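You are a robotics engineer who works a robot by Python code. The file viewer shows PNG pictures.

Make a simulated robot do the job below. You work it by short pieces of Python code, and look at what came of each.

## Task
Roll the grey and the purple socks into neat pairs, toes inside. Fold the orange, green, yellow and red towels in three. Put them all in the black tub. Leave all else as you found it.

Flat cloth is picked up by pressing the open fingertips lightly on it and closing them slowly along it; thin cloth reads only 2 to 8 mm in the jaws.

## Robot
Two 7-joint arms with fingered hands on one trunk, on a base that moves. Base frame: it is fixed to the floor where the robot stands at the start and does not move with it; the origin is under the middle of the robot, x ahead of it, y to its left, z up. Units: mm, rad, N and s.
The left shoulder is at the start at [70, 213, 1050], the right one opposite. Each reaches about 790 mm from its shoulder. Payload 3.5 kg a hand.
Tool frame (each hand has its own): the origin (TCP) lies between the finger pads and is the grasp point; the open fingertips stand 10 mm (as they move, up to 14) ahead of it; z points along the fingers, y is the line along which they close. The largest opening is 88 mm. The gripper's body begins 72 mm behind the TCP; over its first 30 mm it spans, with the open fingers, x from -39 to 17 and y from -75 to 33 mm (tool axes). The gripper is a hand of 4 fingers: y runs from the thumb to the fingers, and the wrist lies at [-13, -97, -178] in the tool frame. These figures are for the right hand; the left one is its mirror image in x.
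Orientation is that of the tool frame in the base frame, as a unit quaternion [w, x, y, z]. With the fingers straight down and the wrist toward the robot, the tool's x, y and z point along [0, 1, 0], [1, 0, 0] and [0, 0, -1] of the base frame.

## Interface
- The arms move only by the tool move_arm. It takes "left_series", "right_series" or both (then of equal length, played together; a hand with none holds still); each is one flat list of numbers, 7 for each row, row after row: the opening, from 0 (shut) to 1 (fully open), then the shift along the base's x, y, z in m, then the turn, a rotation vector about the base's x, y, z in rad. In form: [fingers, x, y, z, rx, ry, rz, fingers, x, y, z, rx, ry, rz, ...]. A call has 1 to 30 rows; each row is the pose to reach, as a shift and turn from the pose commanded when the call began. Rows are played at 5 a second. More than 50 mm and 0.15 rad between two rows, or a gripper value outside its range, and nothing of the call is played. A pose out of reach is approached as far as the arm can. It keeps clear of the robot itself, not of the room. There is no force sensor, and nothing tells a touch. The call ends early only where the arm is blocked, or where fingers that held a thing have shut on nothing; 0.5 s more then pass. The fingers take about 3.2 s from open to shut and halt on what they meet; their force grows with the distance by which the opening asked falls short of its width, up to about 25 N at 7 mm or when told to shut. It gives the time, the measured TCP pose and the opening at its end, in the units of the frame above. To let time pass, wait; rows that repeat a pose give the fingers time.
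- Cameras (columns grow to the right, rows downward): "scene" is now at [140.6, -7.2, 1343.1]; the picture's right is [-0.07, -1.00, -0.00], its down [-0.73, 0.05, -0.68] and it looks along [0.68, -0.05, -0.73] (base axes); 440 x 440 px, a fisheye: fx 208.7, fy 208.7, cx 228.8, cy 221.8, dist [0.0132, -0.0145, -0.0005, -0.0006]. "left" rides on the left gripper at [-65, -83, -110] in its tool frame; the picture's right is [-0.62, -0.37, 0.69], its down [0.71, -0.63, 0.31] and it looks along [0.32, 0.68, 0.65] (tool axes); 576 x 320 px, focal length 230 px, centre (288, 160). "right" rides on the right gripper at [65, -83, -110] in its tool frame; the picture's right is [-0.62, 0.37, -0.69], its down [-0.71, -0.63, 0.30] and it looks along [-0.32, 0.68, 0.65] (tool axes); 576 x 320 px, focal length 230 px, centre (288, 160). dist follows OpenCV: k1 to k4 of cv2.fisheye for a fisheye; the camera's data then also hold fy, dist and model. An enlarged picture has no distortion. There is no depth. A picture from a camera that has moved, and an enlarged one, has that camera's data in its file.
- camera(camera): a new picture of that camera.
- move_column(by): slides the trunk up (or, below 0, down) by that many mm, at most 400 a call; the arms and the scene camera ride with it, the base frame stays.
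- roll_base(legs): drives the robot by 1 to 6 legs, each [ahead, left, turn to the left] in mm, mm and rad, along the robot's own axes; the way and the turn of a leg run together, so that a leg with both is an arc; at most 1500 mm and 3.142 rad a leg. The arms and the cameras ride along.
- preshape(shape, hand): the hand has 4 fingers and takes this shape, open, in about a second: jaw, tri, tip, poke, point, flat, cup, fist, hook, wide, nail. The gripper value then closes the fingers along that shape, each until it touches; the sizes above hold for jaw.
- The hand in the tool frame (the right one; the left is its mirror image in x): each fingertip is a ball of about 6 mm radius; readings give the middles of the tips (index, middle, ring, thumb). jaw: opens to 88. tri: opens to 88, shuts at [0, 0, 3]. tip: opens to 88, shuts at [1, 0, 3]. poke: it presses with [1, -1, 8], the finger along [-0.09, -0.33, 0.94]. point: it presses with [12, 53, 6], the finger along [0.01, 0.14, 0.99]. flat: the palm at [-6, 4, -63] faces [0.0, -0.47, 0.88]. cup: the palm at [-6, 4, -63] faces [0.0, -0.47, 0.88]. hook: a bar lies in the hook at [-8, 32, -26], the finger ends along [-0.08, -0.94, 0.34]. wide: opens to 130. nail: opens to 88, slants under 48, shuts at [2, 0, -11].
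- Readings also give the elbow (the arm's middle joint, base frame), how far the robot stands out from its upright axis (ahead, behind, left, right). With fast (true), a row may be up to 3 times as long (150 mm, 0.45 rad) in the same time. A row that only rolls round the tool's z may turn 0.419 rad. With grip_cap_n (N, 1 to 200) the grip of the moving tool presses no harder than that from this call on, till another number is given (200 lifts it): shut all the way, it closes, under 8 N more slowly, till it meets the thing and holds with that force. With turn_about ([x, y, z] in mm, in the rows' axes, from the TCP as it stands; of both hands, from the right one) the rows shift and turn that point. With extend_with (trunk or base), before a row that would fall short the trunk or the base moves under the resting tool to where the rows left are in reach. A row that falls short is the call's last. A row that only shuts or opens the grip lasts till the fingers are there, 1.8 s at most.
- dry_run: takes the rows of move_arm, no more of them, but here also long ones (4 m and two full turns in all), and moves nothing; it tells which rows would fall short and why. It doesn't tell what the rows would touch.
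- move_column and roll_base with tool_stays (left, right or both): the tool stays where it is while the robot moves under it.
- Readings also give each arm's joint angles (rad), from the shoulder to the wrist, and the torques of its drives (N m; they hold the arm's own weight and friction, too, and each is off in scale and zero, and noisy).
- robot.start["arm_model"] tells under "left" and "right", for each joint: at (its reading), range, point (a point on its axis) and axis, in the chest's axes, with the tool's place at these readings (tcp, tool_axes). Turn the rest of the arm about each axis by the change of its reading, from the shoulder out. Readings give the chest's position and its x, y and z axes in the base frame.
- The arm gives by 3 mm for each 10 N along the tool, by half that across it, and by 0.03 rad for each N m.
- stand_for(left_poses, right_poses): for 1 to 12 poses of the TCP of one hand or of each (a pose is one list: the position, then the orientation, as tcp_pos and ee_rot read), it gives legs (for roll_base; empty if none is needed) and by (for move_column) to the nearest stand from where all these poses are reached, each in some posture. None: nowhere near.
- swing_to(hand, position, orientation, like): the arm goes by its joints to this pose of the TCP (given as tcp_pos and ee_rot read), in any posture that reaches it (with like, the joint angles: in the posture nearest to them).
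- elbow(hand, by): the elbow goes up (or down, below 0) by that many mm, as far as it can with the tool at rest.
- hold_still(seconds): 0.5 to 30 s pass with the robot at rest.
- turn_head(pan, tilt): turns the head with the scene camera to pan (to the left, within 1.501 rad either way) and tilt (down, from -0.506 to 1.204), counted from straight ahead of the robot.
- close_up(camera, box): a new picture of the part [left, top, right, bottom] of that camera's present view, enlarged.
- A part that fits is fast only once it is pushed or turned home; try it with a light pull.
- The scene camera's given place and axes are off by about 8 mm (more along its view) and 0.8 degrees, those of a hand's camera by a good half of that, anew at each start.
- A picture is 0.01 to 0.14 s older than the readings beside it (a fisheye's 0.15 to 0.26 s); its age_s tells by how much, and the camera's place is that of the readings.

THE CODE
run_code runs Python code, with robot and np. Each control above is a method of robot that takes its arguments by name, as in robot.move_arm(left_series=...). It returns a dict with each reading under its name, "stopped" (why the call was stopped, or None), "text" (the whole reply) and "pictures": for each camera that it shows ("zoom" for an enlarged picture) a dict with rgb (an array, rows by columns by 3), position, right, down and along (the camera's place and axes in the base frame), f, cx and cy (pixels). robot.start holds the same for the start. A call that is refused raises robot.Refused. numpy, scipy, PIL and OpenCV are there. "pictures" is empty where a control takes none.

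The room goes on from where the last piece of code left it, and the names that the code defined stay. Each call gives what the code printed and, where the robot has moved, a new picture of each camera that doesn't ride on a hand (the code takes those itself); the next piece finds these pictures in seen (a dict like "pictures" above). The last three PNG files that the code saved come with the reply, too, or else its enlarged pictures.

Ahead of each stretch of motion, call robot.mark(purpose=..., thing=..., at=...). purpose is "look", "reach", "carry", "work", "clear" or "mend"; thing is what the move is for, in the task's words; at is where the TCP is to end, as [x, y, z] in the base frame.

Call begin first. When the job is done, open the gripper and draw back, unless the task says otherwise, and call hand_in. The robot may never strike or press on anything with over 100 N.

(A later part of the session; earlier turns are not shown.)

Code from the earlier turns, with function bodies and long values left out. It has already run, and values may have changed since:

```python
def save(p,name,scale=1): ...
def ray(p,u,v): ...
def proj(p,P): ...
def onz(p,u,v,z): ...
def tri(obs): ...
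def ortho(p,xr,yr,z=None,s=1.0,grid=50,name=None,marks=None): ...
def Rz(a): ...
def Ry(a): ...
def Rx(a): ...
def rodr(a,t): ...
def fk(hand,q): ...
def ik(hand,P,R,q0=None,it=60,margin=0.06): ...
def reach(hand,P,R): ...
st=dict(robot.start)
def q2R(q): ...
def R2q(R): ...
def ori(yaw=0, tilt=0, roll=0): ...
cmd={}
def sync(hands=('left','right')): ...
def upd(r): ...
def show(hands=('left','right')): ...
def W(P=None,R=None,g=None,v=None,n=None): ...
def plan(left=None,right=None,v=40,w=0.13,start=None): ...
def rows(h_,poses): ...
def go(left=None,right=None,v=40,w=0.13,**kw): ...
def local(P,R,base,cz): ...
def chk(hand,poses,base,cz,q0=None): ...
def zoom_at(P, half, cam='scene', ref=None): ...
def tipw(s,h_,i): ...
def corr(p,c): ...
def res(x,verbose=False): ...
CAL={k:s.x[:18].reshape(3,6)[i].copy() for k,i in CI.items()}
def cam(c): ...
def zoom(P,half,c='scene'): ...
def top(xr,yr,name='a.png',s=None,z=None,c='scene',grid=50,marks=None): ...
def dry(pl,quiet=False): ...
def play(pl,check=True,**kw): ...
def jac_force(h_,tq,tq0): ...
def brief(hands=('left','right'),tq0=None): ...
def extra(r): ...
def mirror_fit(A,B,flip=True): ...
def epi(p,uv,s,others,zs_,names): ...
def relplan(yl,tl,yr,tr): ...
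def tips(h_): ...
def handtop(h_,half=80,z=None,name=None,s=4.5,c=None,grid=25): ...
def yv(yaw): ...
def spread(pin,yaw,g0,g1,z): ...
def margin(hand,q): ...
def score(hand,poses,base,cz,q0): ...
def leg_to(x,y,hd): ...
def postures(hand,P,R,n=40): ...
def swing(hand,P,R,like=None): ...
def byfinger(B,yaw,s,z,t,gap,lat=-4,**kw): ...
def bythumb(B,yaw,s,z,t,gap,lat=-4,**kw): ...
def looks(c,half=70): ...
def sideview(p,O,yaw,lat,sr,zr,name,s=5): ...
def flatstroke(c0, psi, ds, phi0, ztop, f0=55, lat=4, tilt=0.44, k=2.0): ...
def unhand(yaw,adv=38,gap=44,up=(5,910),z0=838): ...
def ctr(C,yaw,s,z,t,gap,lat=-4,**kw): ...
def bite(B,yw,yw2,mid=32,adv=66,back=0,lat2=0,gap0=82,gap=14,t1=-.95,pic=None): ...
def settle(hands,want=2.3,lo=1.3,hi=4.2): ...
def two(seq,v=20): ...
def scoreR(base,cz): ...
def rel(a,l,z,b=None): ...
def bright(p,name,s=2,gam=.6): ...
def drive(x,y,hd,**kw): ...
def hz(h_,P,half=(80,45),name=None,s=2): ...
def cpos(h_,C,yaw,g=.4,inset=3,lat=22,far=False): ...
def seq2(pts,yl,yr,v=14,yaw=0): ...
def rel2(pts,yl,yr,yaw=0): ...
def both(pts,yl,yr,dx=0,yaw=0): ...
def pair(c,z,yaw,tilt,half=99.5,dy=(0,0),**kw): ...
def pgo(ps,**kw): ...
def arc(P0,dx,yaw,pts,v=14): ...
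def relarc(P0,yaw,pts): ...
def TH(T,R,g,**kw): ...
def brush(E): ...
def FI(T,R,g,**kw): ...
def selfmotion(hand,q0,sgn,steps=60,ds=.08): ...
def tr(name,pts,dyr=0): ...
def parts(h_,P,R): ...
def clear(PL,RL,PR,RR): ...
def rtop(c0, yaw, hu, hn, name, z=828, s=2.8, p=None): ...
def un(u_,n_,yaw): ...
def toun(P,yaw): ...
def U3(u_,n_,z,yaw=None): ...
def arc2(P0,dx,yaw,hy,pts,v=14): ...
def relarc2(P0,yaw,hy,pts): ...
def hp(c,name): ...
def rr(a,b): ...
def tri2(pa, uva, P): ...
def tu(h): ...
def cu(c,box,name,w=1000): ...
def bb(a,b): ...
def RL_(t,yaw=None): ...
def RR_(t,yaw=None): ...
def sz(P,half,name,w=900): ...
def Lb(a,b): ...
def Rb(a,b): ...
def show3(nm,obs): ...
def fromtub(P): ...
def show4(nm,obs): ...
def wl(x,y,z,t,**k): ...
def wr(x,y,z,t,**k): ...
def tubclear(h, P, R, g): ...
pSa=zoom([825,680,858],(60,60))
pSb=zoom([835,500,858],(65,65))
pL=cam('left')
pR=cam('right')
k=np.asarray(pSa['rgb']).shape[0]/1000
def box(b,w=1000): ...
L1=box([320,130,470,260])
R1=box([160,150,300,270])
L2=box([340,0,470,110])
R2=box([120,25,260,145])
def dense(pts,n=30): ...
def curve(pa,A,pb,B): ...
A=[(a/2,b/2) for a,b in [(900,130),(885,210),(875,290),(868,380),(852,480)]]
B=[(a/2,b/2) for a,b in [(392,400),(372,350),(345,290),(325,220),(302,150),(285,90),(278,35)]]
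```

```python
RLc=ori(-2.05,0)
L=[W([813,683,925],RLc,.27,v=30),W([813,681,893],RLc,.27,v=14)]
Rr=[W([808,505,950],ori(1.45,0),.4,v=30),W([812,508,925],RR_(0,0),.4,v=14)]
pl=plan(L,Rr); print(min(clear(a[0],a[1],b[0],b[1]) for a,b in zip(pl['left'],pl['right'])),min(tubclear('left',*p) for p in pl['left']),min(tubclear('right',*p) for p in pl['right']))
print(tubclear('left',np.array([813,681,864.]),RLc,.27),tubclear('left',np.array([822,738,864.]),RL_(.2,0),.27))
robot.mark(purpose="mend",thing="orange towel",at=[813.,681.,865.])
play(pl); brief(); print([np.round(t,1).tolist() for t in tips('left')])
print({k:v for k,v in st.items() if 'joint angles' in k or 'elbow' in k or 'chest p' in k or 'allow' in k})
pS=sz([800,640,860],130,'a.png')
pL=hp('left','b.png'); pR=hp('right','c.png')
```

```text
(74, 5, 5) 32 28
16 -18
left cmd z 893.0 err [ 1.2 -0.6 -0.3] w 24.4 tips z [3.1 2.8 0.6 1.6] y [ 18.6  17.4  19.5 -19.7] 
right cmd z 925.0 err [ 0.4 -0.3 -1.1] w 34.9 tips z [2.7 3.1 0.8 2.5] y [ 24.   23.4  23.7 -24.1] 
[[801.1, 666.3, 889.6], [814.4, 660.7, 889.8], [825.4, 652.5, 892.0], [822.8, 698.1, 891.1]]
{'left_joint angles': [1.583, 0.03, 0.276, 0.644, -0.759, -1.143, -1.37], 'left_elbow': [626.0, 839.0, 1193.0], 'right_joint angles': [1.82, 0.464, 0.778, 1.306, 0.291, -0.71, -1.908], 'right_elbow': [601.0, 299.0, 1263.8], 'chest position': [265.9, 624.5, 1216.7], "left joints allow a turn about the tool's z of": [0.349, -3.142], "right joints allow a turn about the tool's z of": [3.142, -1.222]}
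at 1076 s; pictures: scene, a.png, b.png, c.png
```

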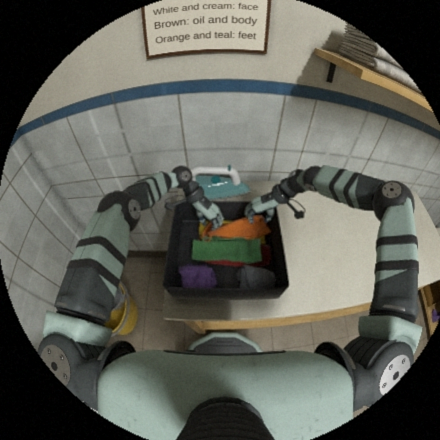

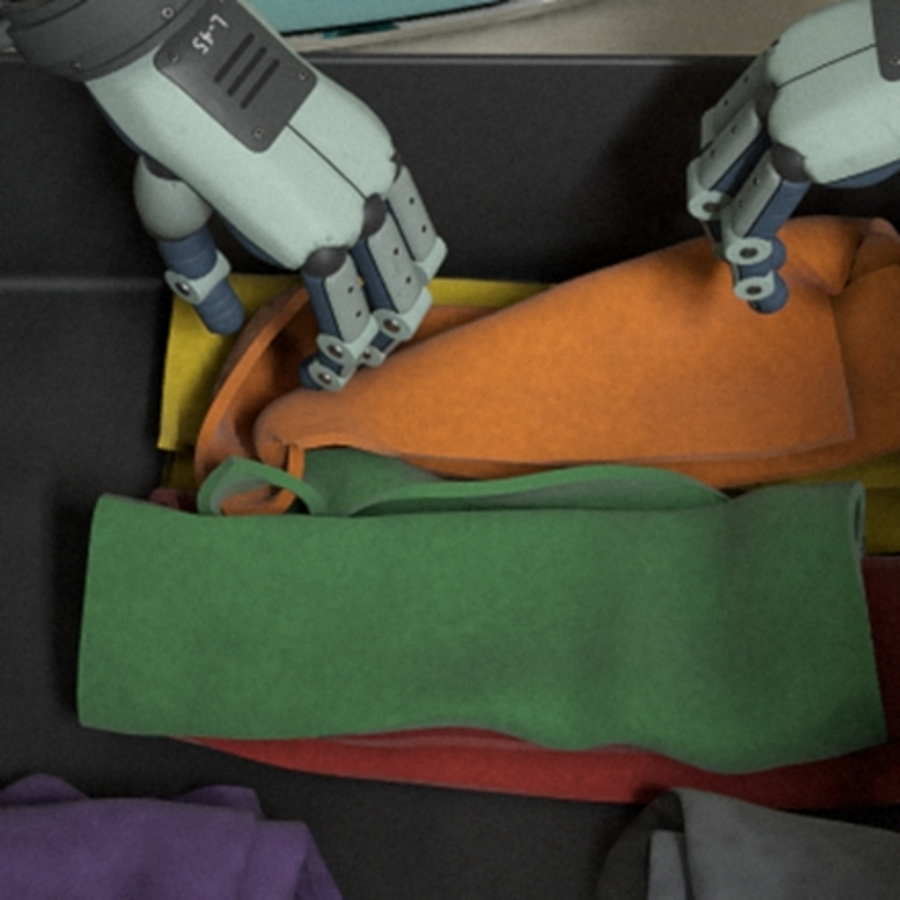

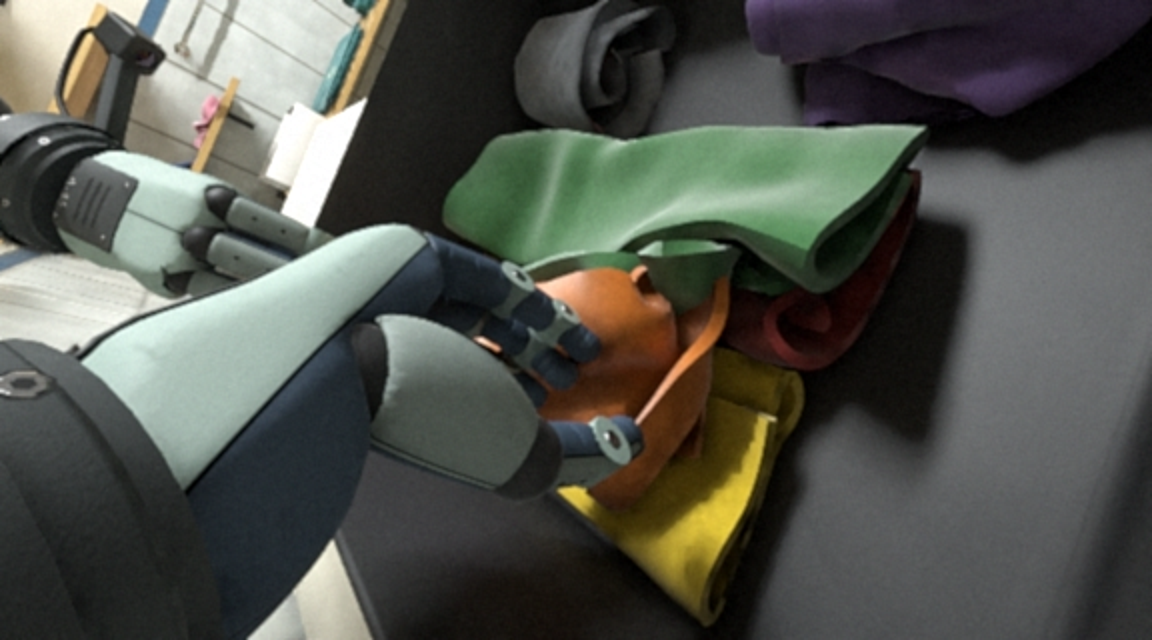

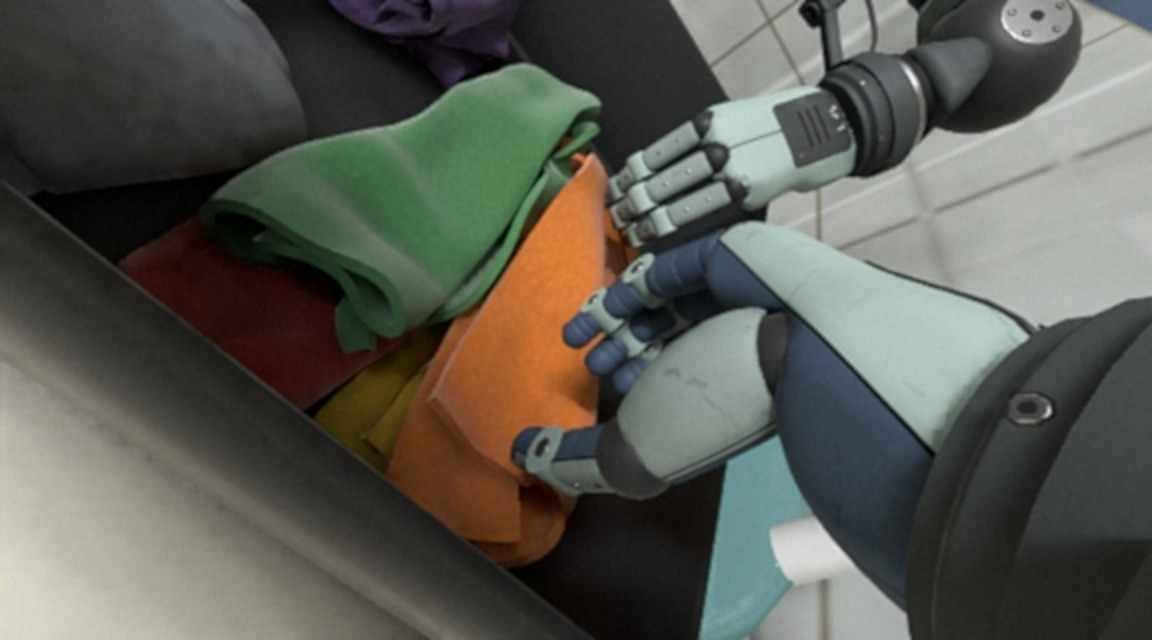

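```python
cu('right',[85,70,245,210],'a.png',1000)
cu('left',[260,100,440,280],'b.png',1000)
for yy_,z_,t_,yw in [(738,864,0,-1.57),(738,864,-.15,-1.57),(738,864,-.15,-1.8),(730,864,-.1,-1.7),(745,864,-.25,-1.57)]:
    print(yy_,t_,yw,tubclear('left',np.array([822,yy_,z_*1.]),ori(yw,t_),.27))
```

```text
738 0 -1.57 0
738 -0.15 -1.57 9
738 -0.15 -1.8 10
730 -0.1 -1.7 15
745 -0.25 -1.57 7
at 1076 s; pictures: a.png, b.png
```

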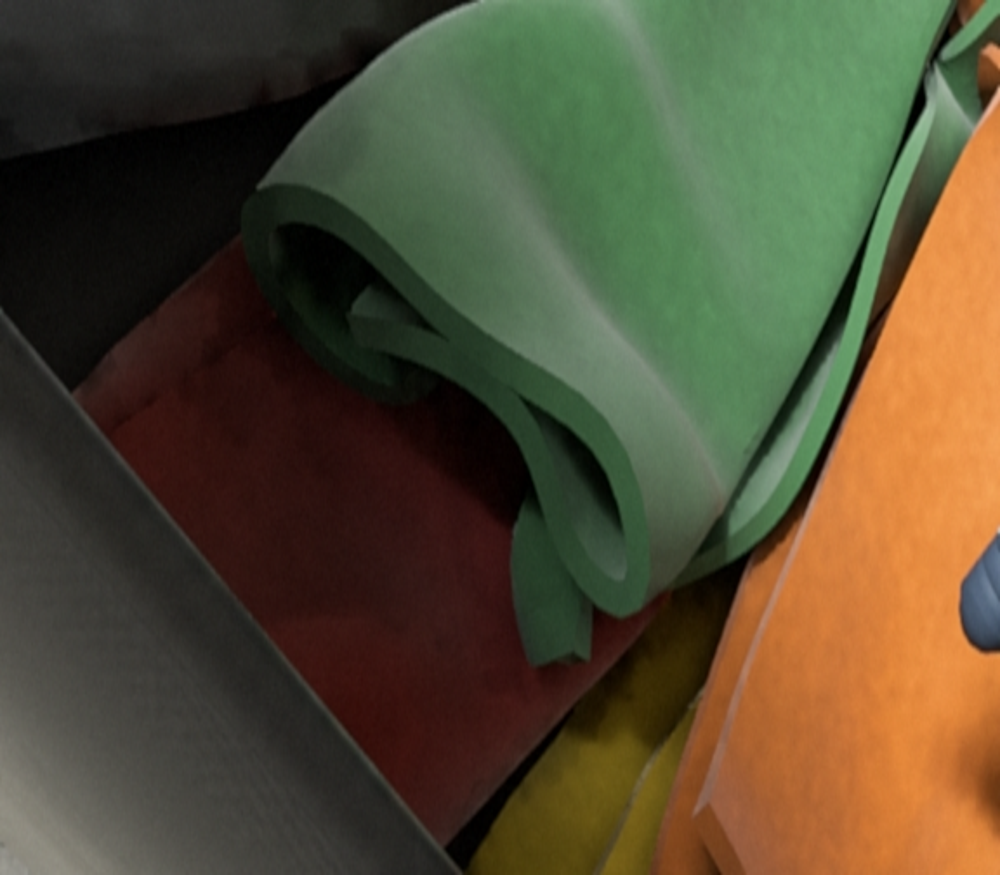

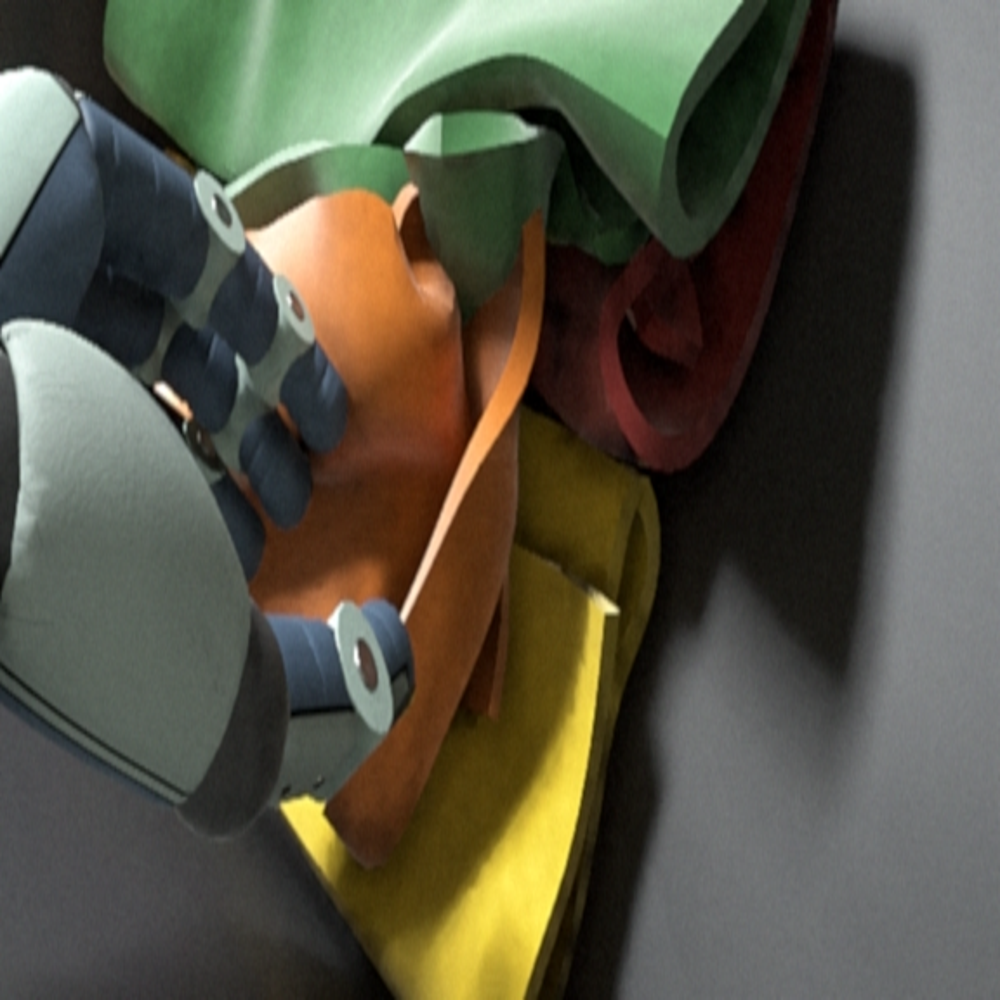

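```python
go([W([813,681,868],RLc,.27,v=10),W(None,None,0,n=5),W(n=2)],grip_cap_n=12)
brief(); print([np.round(t,1).tolist() for t in tips('left')])
cu('left',[230,80,430,280],'b.png',900)
pS=sz([800,640,860],130,'a.png')
```

```text
left cmd z 868.0 err [ 0.4 -0.8 -0.4] w 6.8 tips z [ 3.1  3.8  0.4 -0.1] y [ 8.4  8.4  5.4 -4.9] 
right cmd z 925.0 err [ 0.3 -0.3 -0.9] w 34.9 tips z [2.7 3.1 0.8 2.5] y [ 24.   23.4  23.7 -24.1] 
[[805.3, 675.0, 864.5], [817.7, 668.5, 863.7], [830.7, 665.0, 867.1], [814.6, 685.1, 867.7]]
at 1079 s; pictures: scene, b.png, a.png
```

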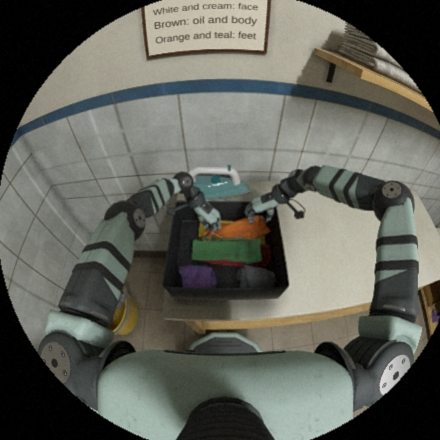

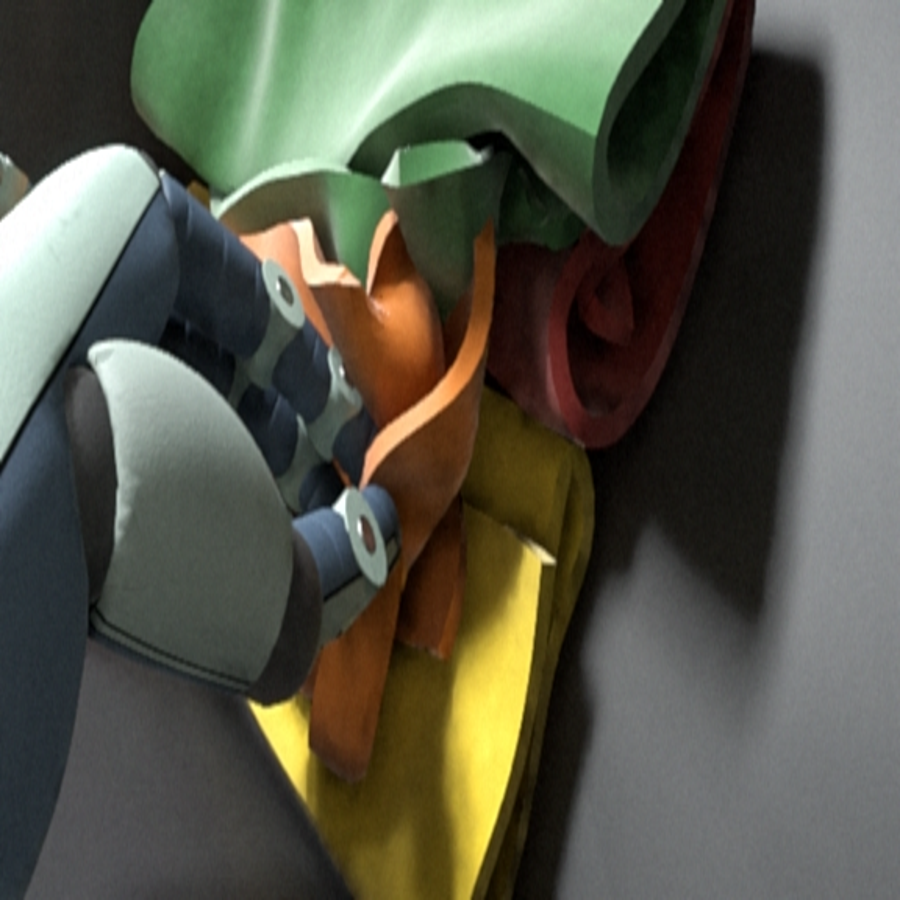

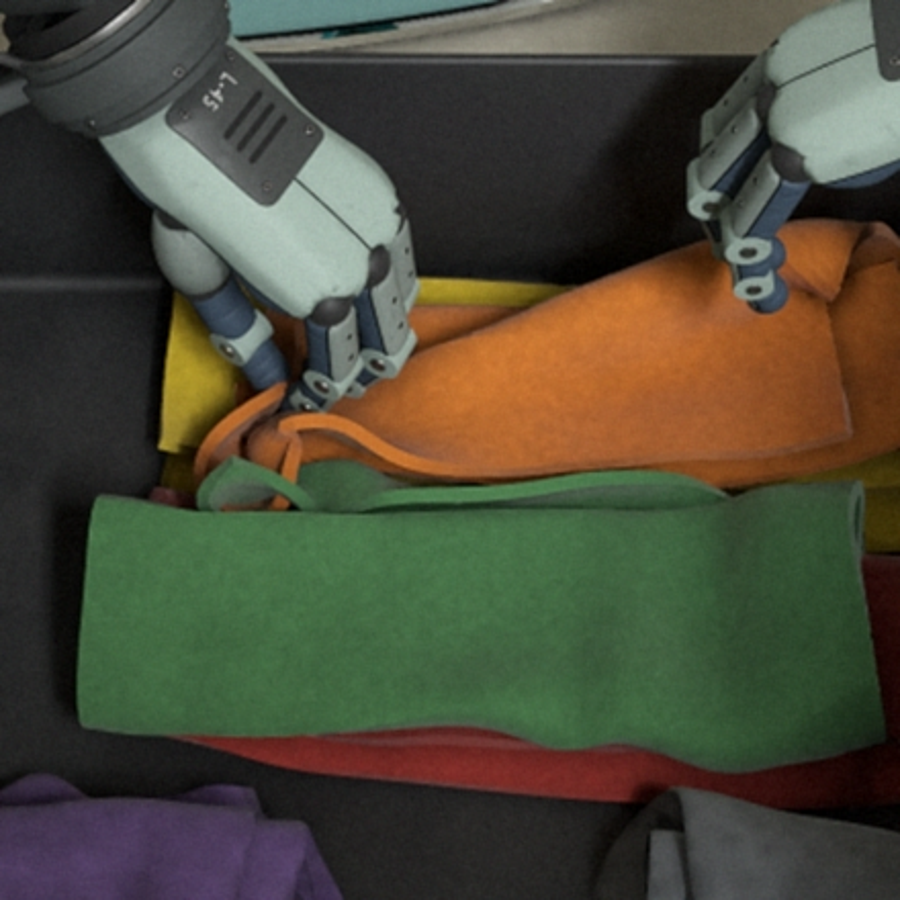

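```python
L=[W([818,700,880],ori(-1.95,0),v=8),W([824,722,882],ori(-1.8,0),v=8),W([826,738,880],ori(-1.7,-.05),v=8)]
pl=plan(L); print(min(tubclear('left',*p) for p in pl['left']))
play(pl); brief()
pS=sz([800,620,860],160,'a.png')
pL=hp('left','b.png'); pR=hp('right','c.png')
```

```text
5
left cmd z 880.0 err [-0.5 -0.2 -1.2] w 6.1 tips z [ 3.1  3.8 -0.7  0. ] y [ 8.4  8.4  3.9 -2.9] 
right cmd z 925.0 err [ 0.5 -0.2 -1. ] w 34.9 tips z [2.7 3.1 0.8 2.5] y [ 24.   23.4  23.7 -24.1]
at 1082 s; pictures: scene, a.png, b.png, c.png
```

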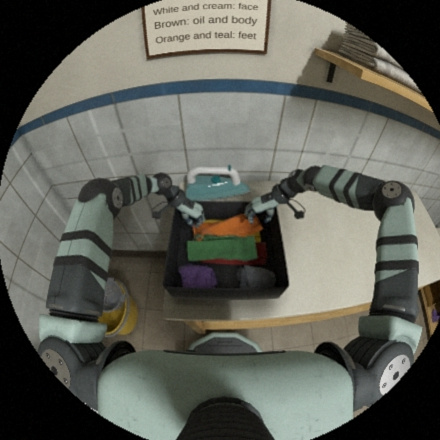

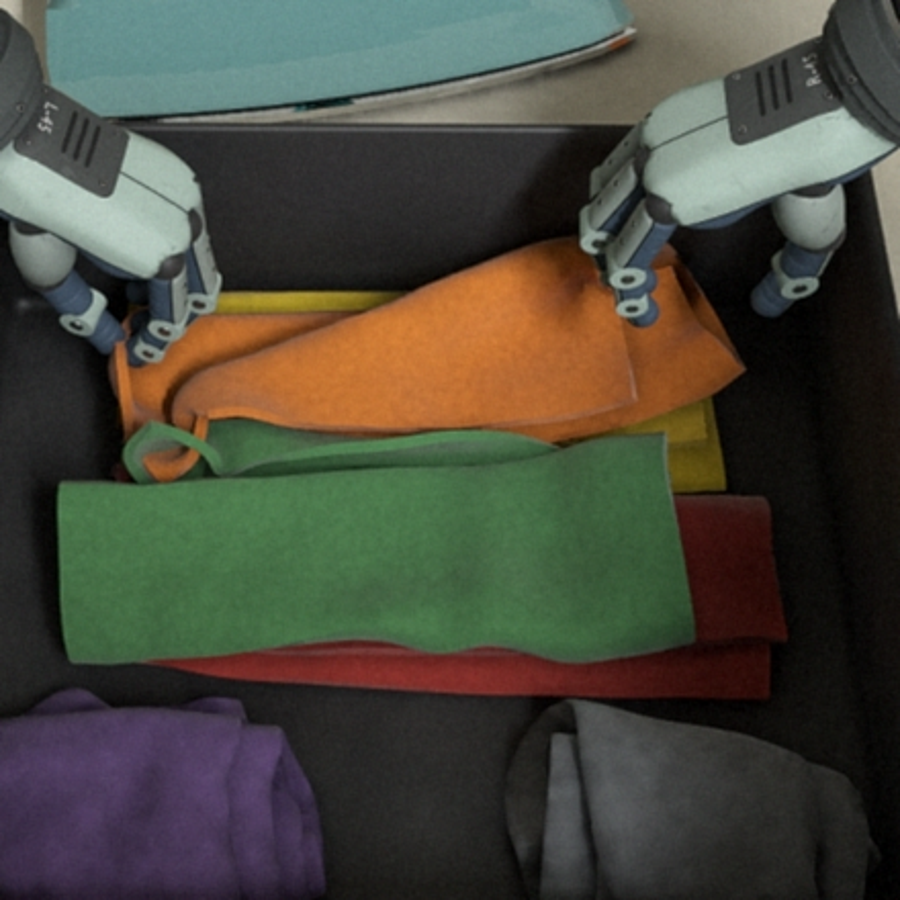

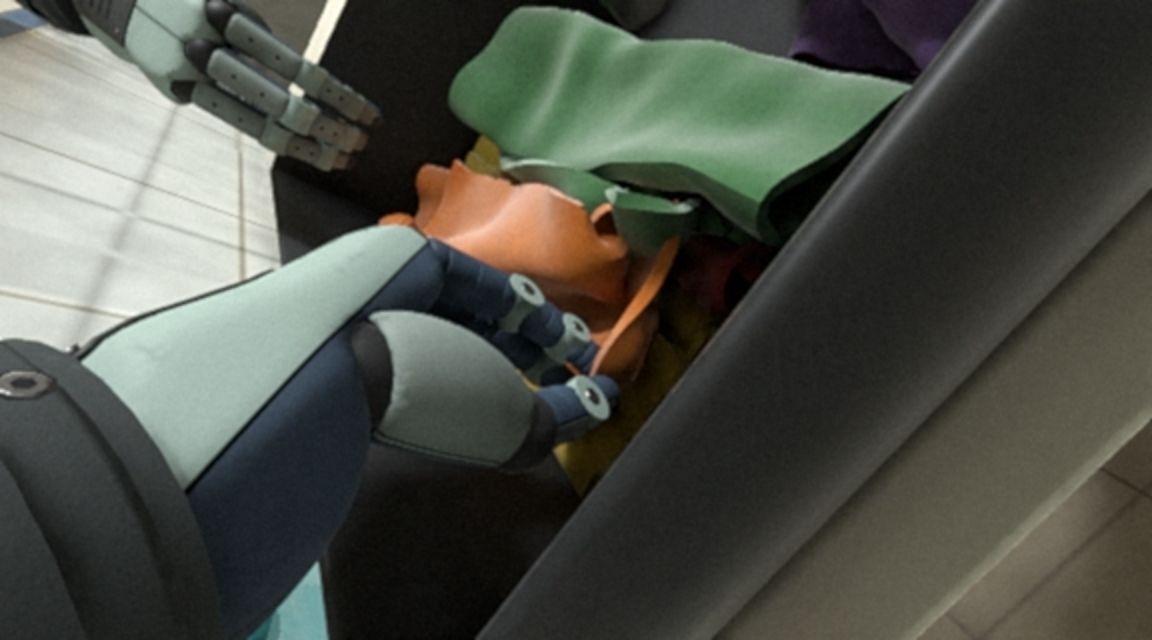

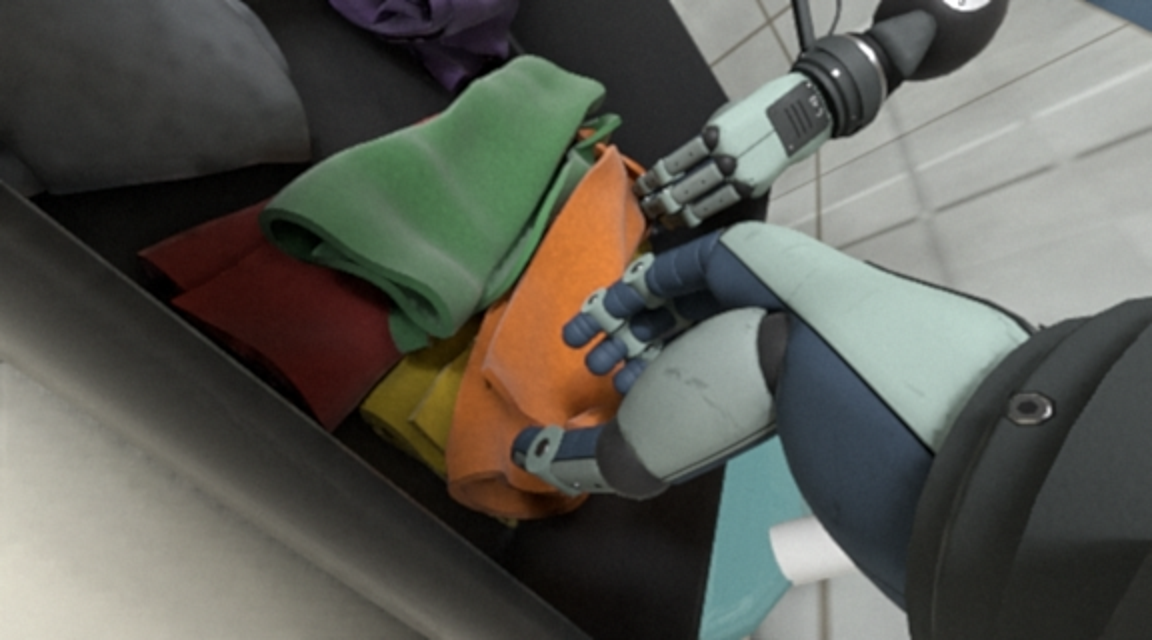

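```python
top((740,900),(460,620),'a.png',z=863,grid=10,s=6)
cu('right',[200,130,330,270],'b.png',900)
for z in (858,863,868): print(onz(pR,485/2,375/2,z).round(),onz(pR,450/2,490/2,z).round())
show4('flap corner',[(pR,485/2,375/2),(pL,457/2,160/2)])
```

```text
[809. 534. 858.] [825. 485. 858.]
[807. 531. 863.] [822. 483. 863.]
[806. 528. 868.] [820. 481. 868.]
flap corner [806.6 530.  864.5] [0.1, 0.1]
at 1082 s; pictures: a.png, b.png
```

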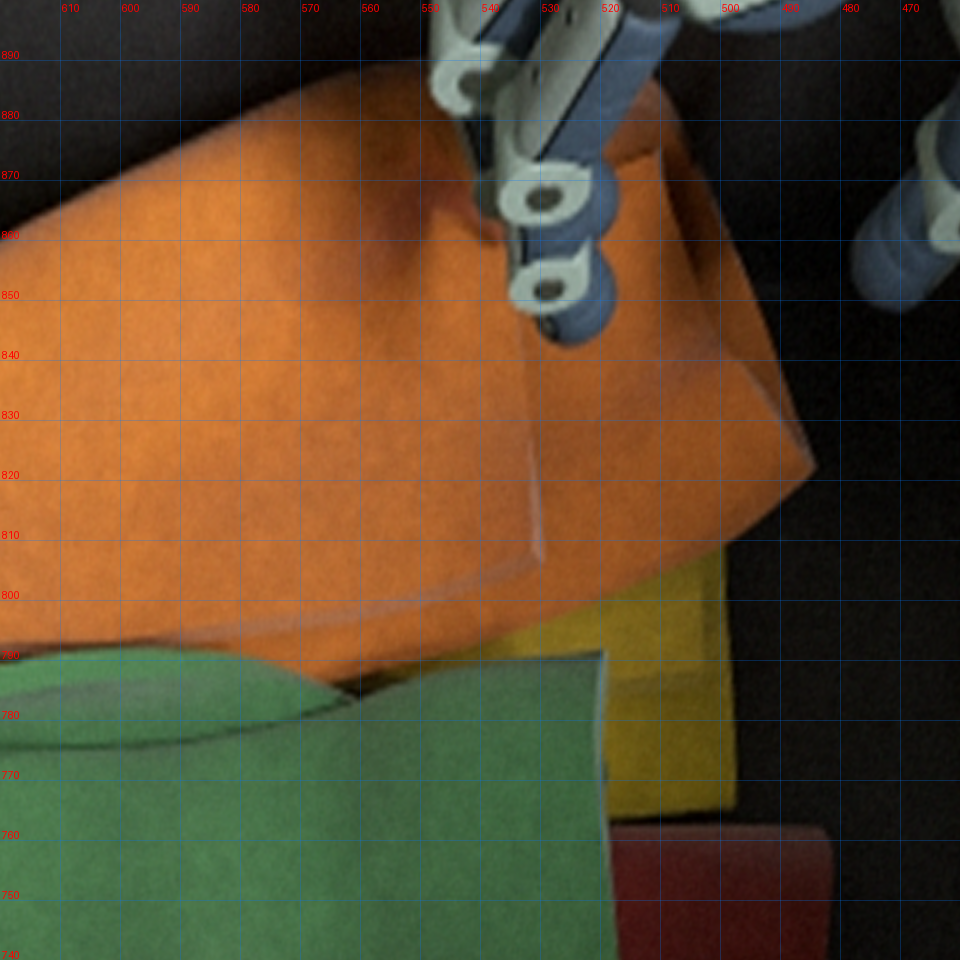

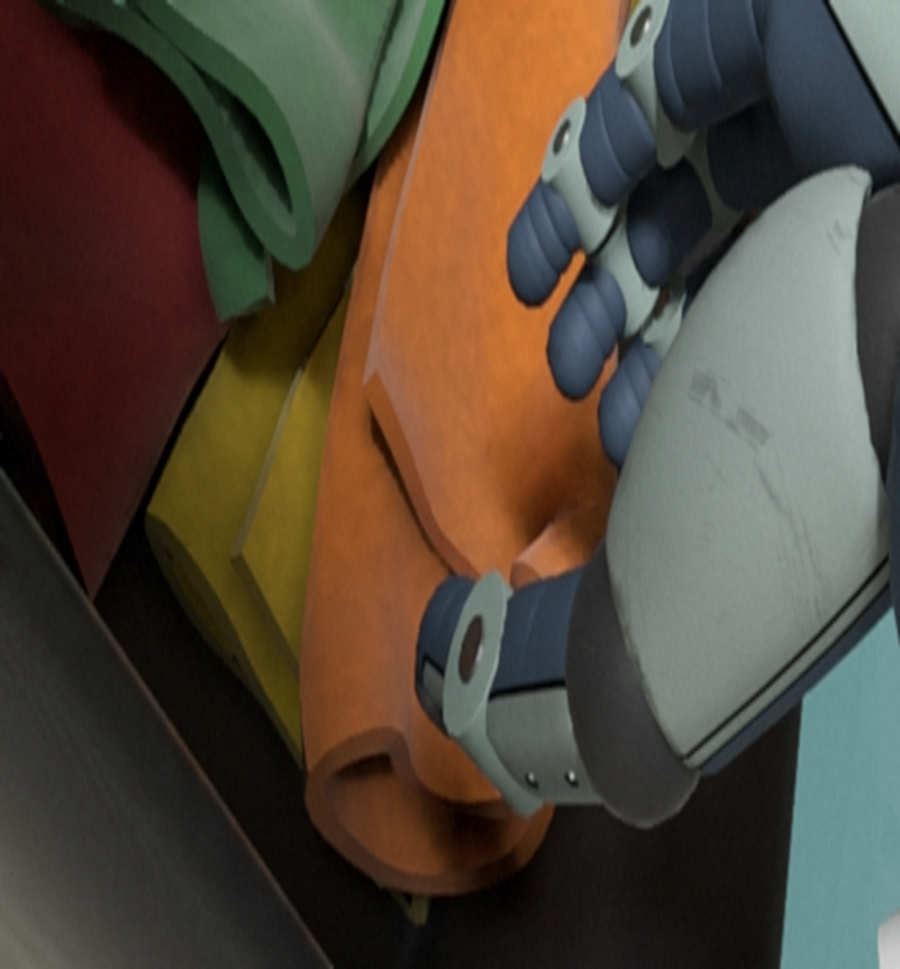

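```python
RRf=ori(1.3,.12)
Rr=[TH([813,520,885],RRf,.38,v=18),TH([813,521,859],RRf,.38,v=8)]
pl=plan(right=Rr); print(min(tubclear('right',*p) for p in pl['right']), min(clear(cmd['left'][0],cmd['left'][1],p[0],p[1]) for p in pl['right']))
for y_,t_,yw in [(500,-.25,1.3),(495,-.3,1.3),(500,-.15,1.2)]: print(tubclear('right',np.array([820,y_,872.]),ori(yw,t_),0),tubclear('right',np.array([820,y_,872.]),ori(yw,t_),.25))
play(pl); brief(); print([np.round(t,1).tolist() for t in tips('right')])
cu('right',[200,110,370,280],'b.png',900)
pS=sz([820,550,860],90,'a.png')
```

```text
17 (100, 5, 5)
16 16
14 14
12 12
left cmd z 880.0 err [-0.4 -0.5 -1. ] w 6.1 tips z [ 3.1  3.8 -0.7  0. ] y [ 8.4  8.4  3.9 -2.9] 
right cmd z 864.7 err [ 0.3 -0.3 -1.7] w 33.9 tips z [3.8 2.6 1.1 2.5] y [ 22.8  22.4  22.9 -24.3] 
[[820.8, 565.6, 861.9], [833.5, 561.6, 863.0], [848.0, 558.0, 864.6], [812.2, 519.3, 857.7]]
at 1083 s; pictures: scene, b.png, a.png
```

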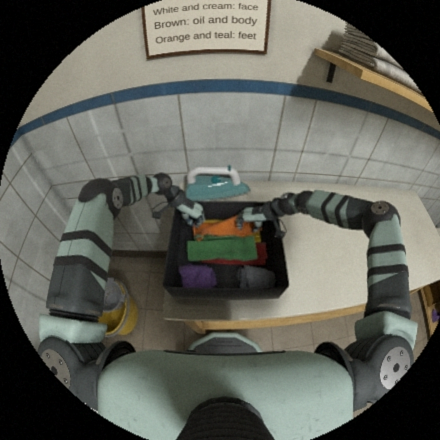

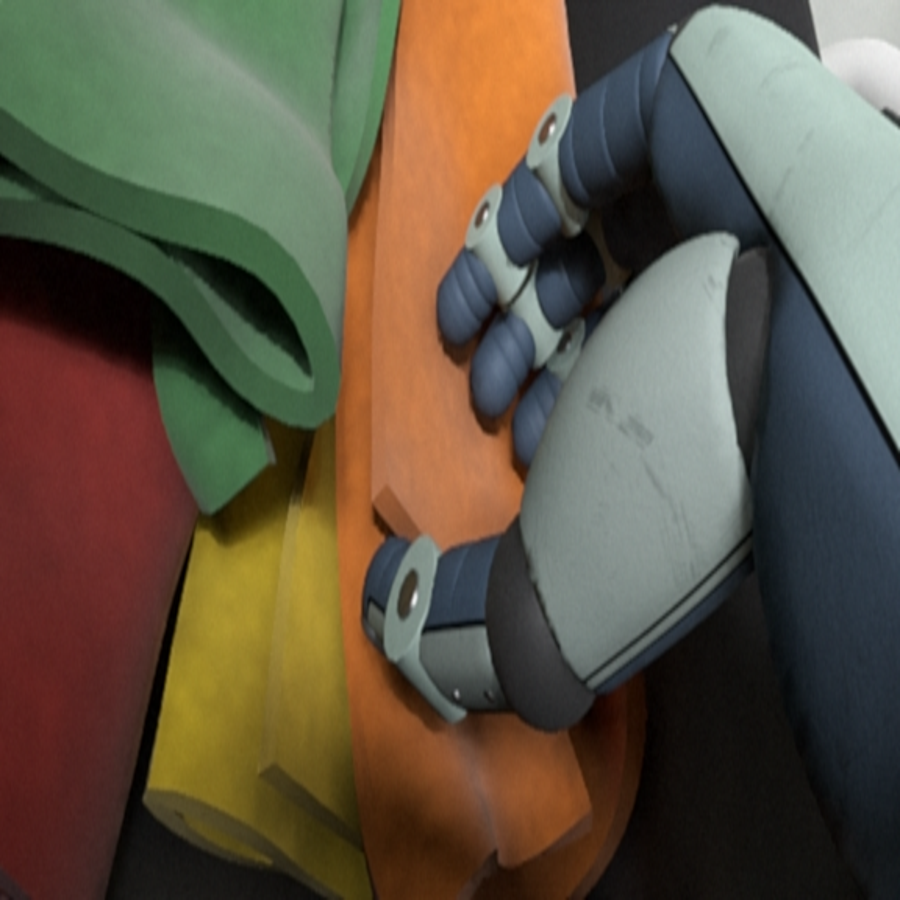

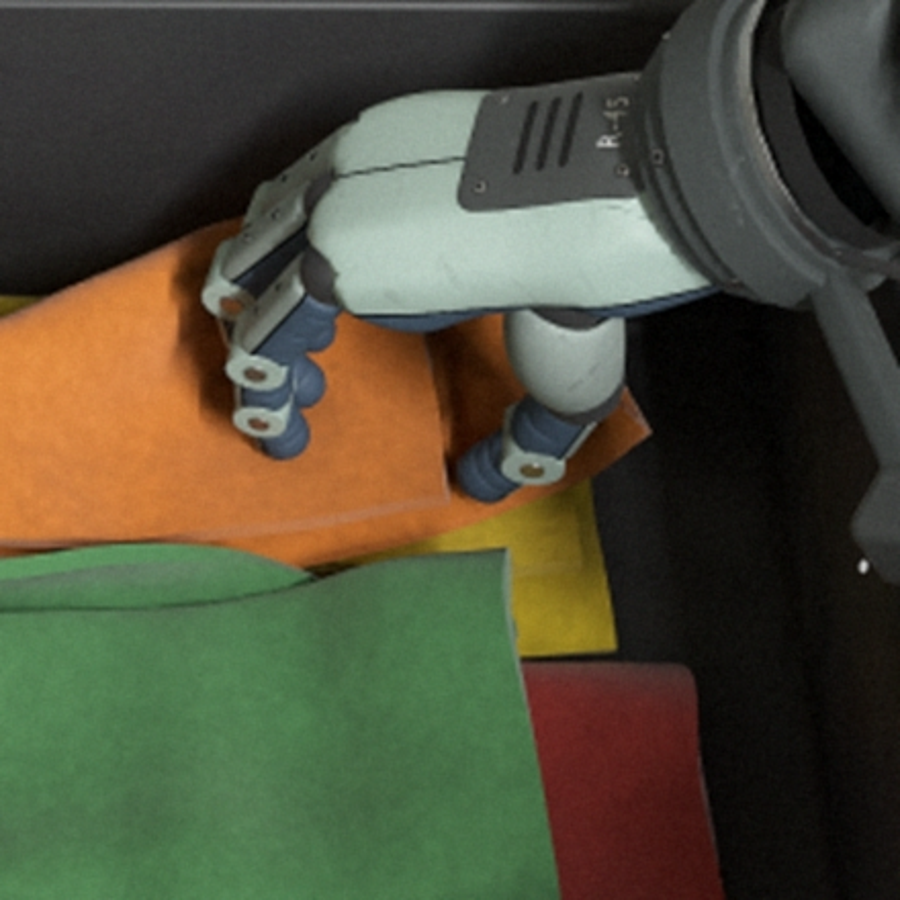

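```python
P=cmd['right'][0]+[4,-1,-3]
go(right=[W(cmd['right'][0]+[3,1,-3],None,.34,n=2),W(P,None,0,n=7),W(n=2)],grip_cap_n=12)
brief(); print([np.round(t,1).tolist() for t in tips('right')])
cu('right',[200,110,370,280],'b.png',900)
pS=sz([820,550,860],90,'a.png')
```

```text
left cmd z 880.0 err [-0.4 -0.4 -1. ] w 6.1 tips z [ 3.1  3.8 -0.7  0. ] y [ 8.4  8.4  3.9 -2.9] 
right cmd z 861.7 err [-0.1  0.  -1.1] w 11.4 tips z [ 2.   1.4 -0.3 -0.5] y [ 8.7  9.1  6.6 -4. ] 
[[820.0, 551.4, 859.6], [834.0, 547.9, 860.3], [846.7, 541.7, 861.7], [821.6, 537.6, 860.6]]
at 1086 s; pictures: scene, b.png, a.png
```

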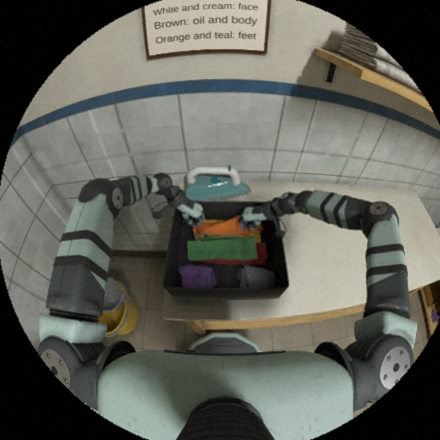

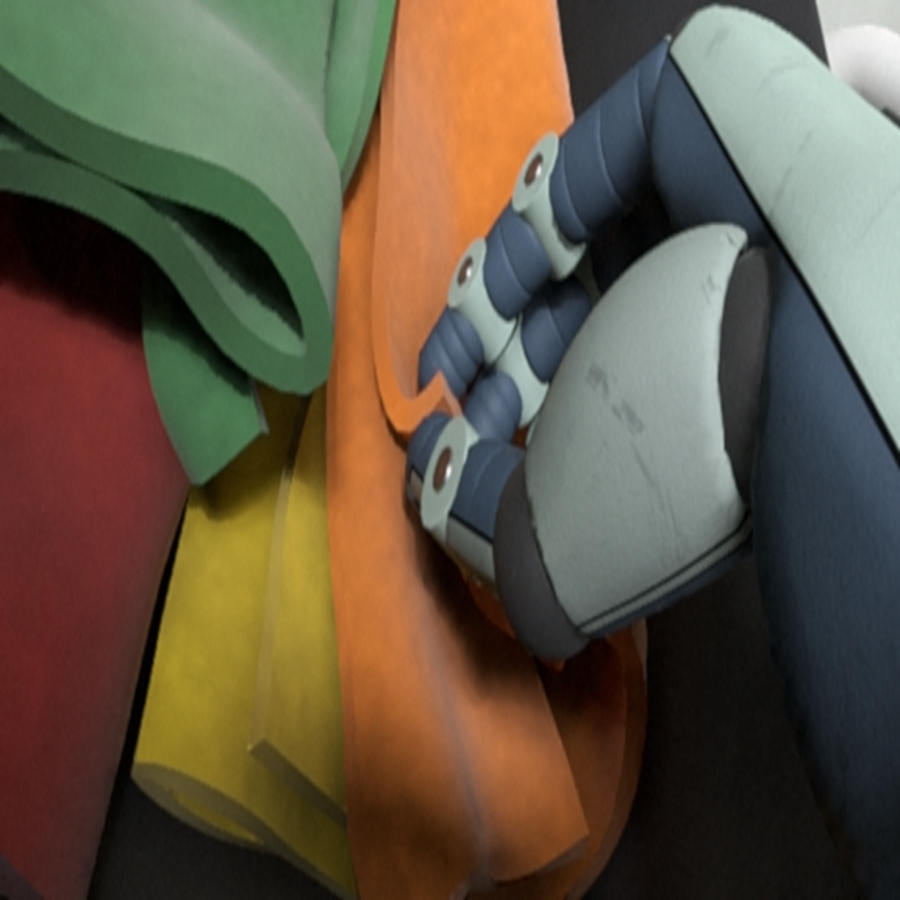

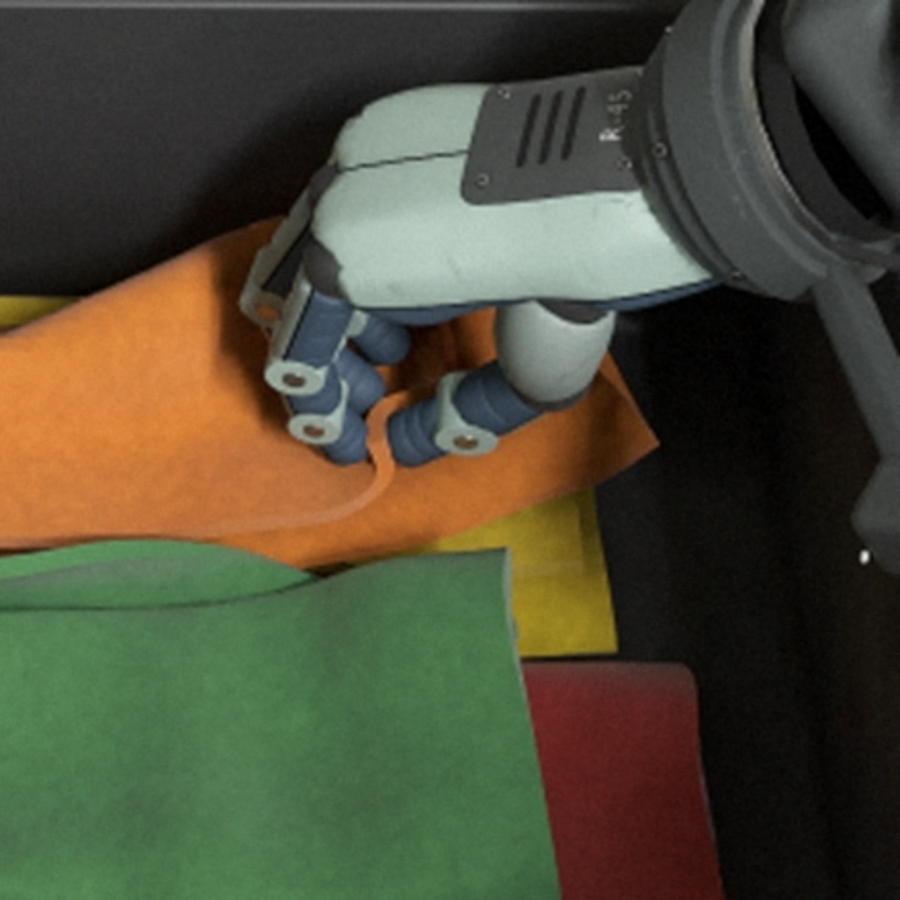

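```python
Rr=[W([820,536,875],ori(1.35,.08),v=8),W([818,516,882],ori(1.45,0),v=8)]
pl=plan(right=Rr); print(min(tubclear('right',*p) for p in pl['right']))
play(pl); brief()
pS=sz([800,620,860],160,'a.png')
pL=hp('left','b.png'); pR=hp('right','c.png')
```

```text
19
left cmd z 880.0 err [-0.2 -0.5 -1.1] w 6.1 tips z [ 3.1  3.8 -0.7  0. ] y [ 8.4  8.4  3.9 -2.9] 
right cmd z 882.0 err [ 0.2  0.1 -0.9] w 8.5 tips z [ 2.6  2.5  0.2 -0.5] y [ 9.7  7.5  5.5 -4. ]
at 1088 s; pictures: scene, a.png, b.png, c.png
```

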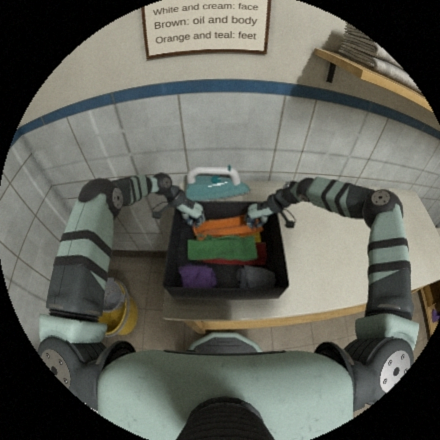

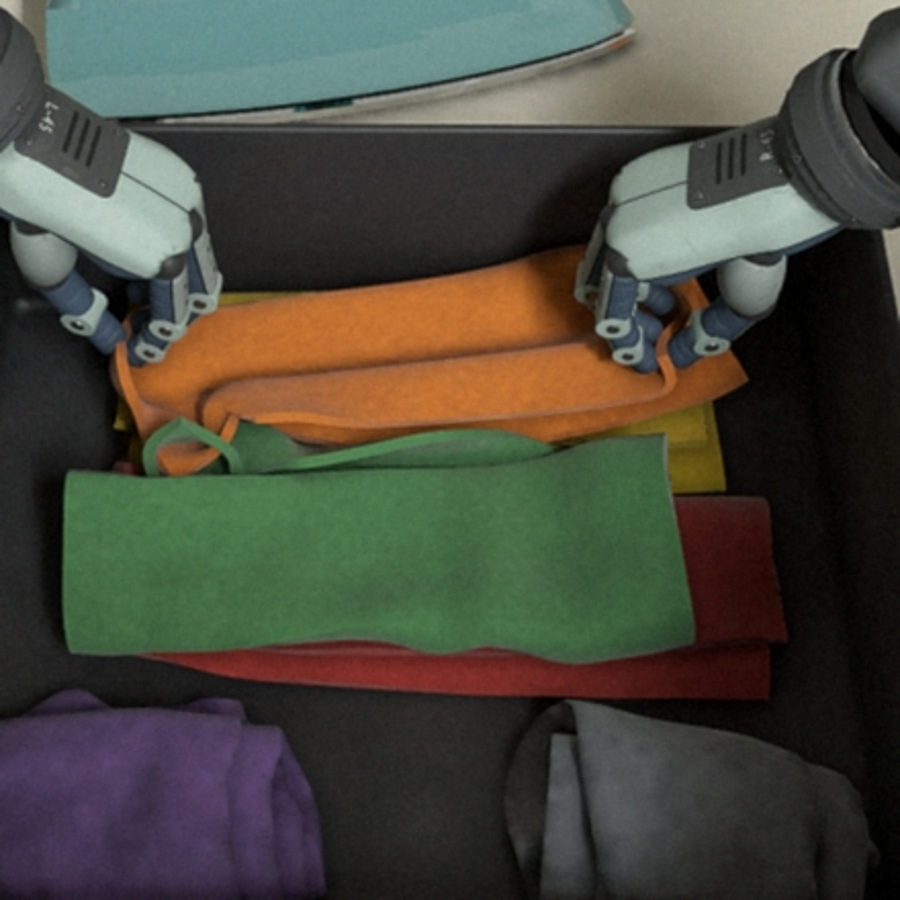

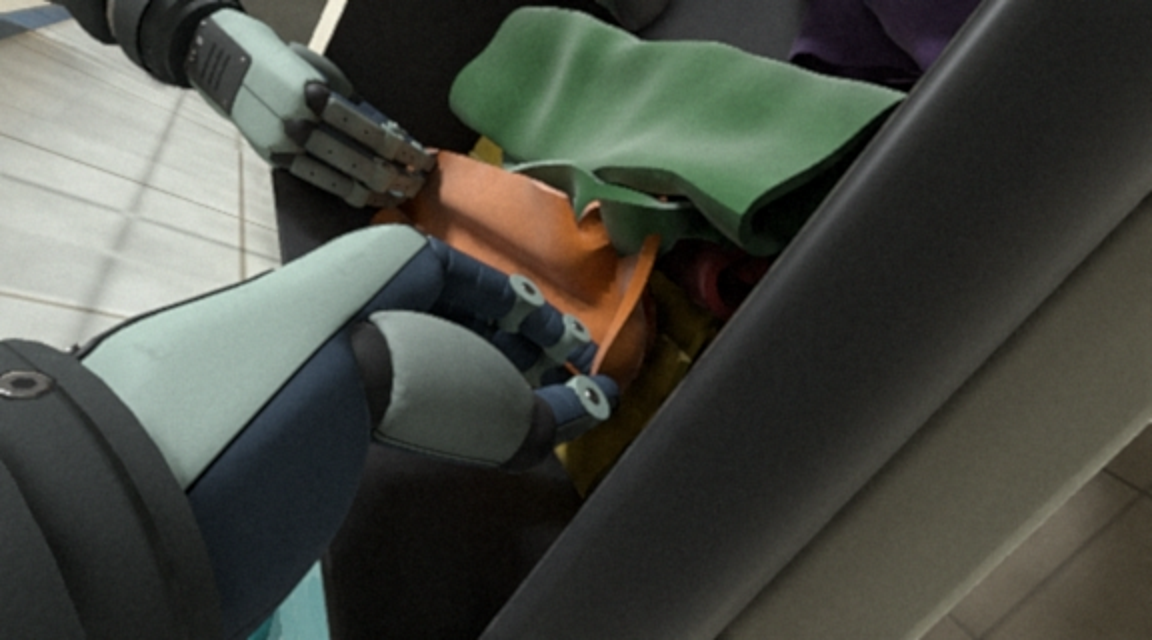

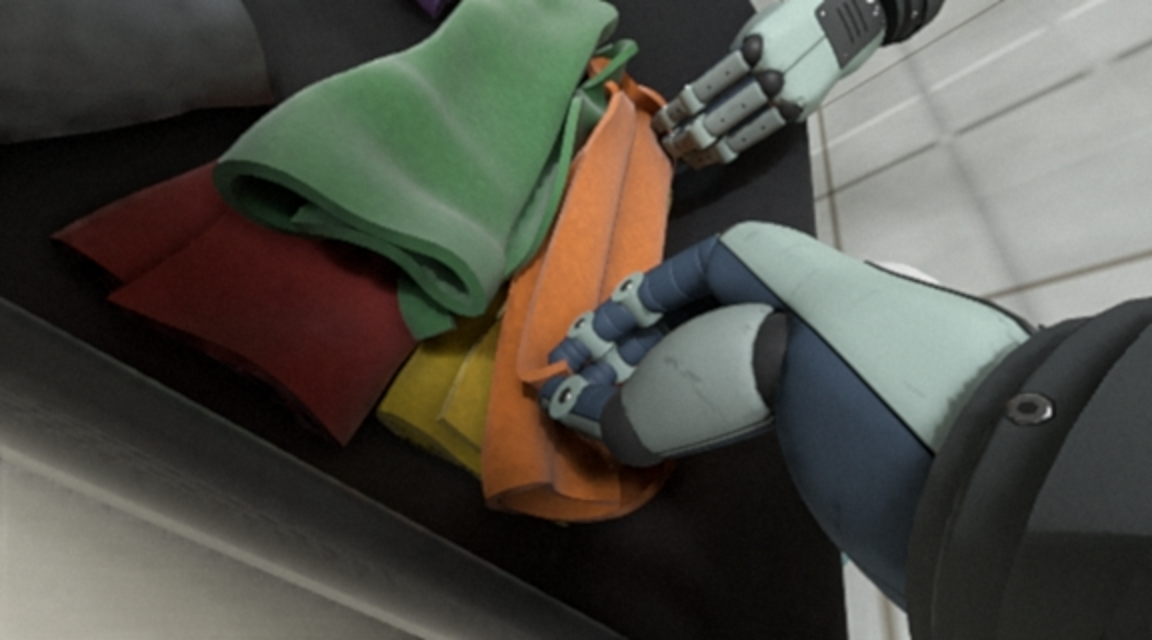

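```python
L=[W([829,733,876],ori(-1.65,-.1),v=6),W([830,729,868],ori(-1.62,-.15),v=6)]
Rr=[W([808,510,880],ori(1.5,-.08),v=6),W([803,505,869],ori(1.52,-.15),v=6)]
pl=plan(L,Rr); print(min(tubclear('right',*p) for p in pl['right']),min(tubclear('left',*p) for p in pl['left']))
play(pl); brief()
pS=sz([800,620,860],160,'a.png')
pL=hp('left','b.png'); pR=hp('right','c.png')
```

```text
15 8
left cmd z 868.0 err [-0.2 -0.2 -0.2] w 6.1 tips z [ 3.1  3.8 -0.7  0. ] y [ 8.4  8.4  3.9 -2.9] 
right cmd z 869.0 err [ 0.9  0.2 -1.1] w 8.5 tips z [ 2.6  2.5  0.3 -0.5] y [ 9.7  7.5  3.6 -4. ]
at 1089 s; pictures: scene, a.png, b.png, c.png
```

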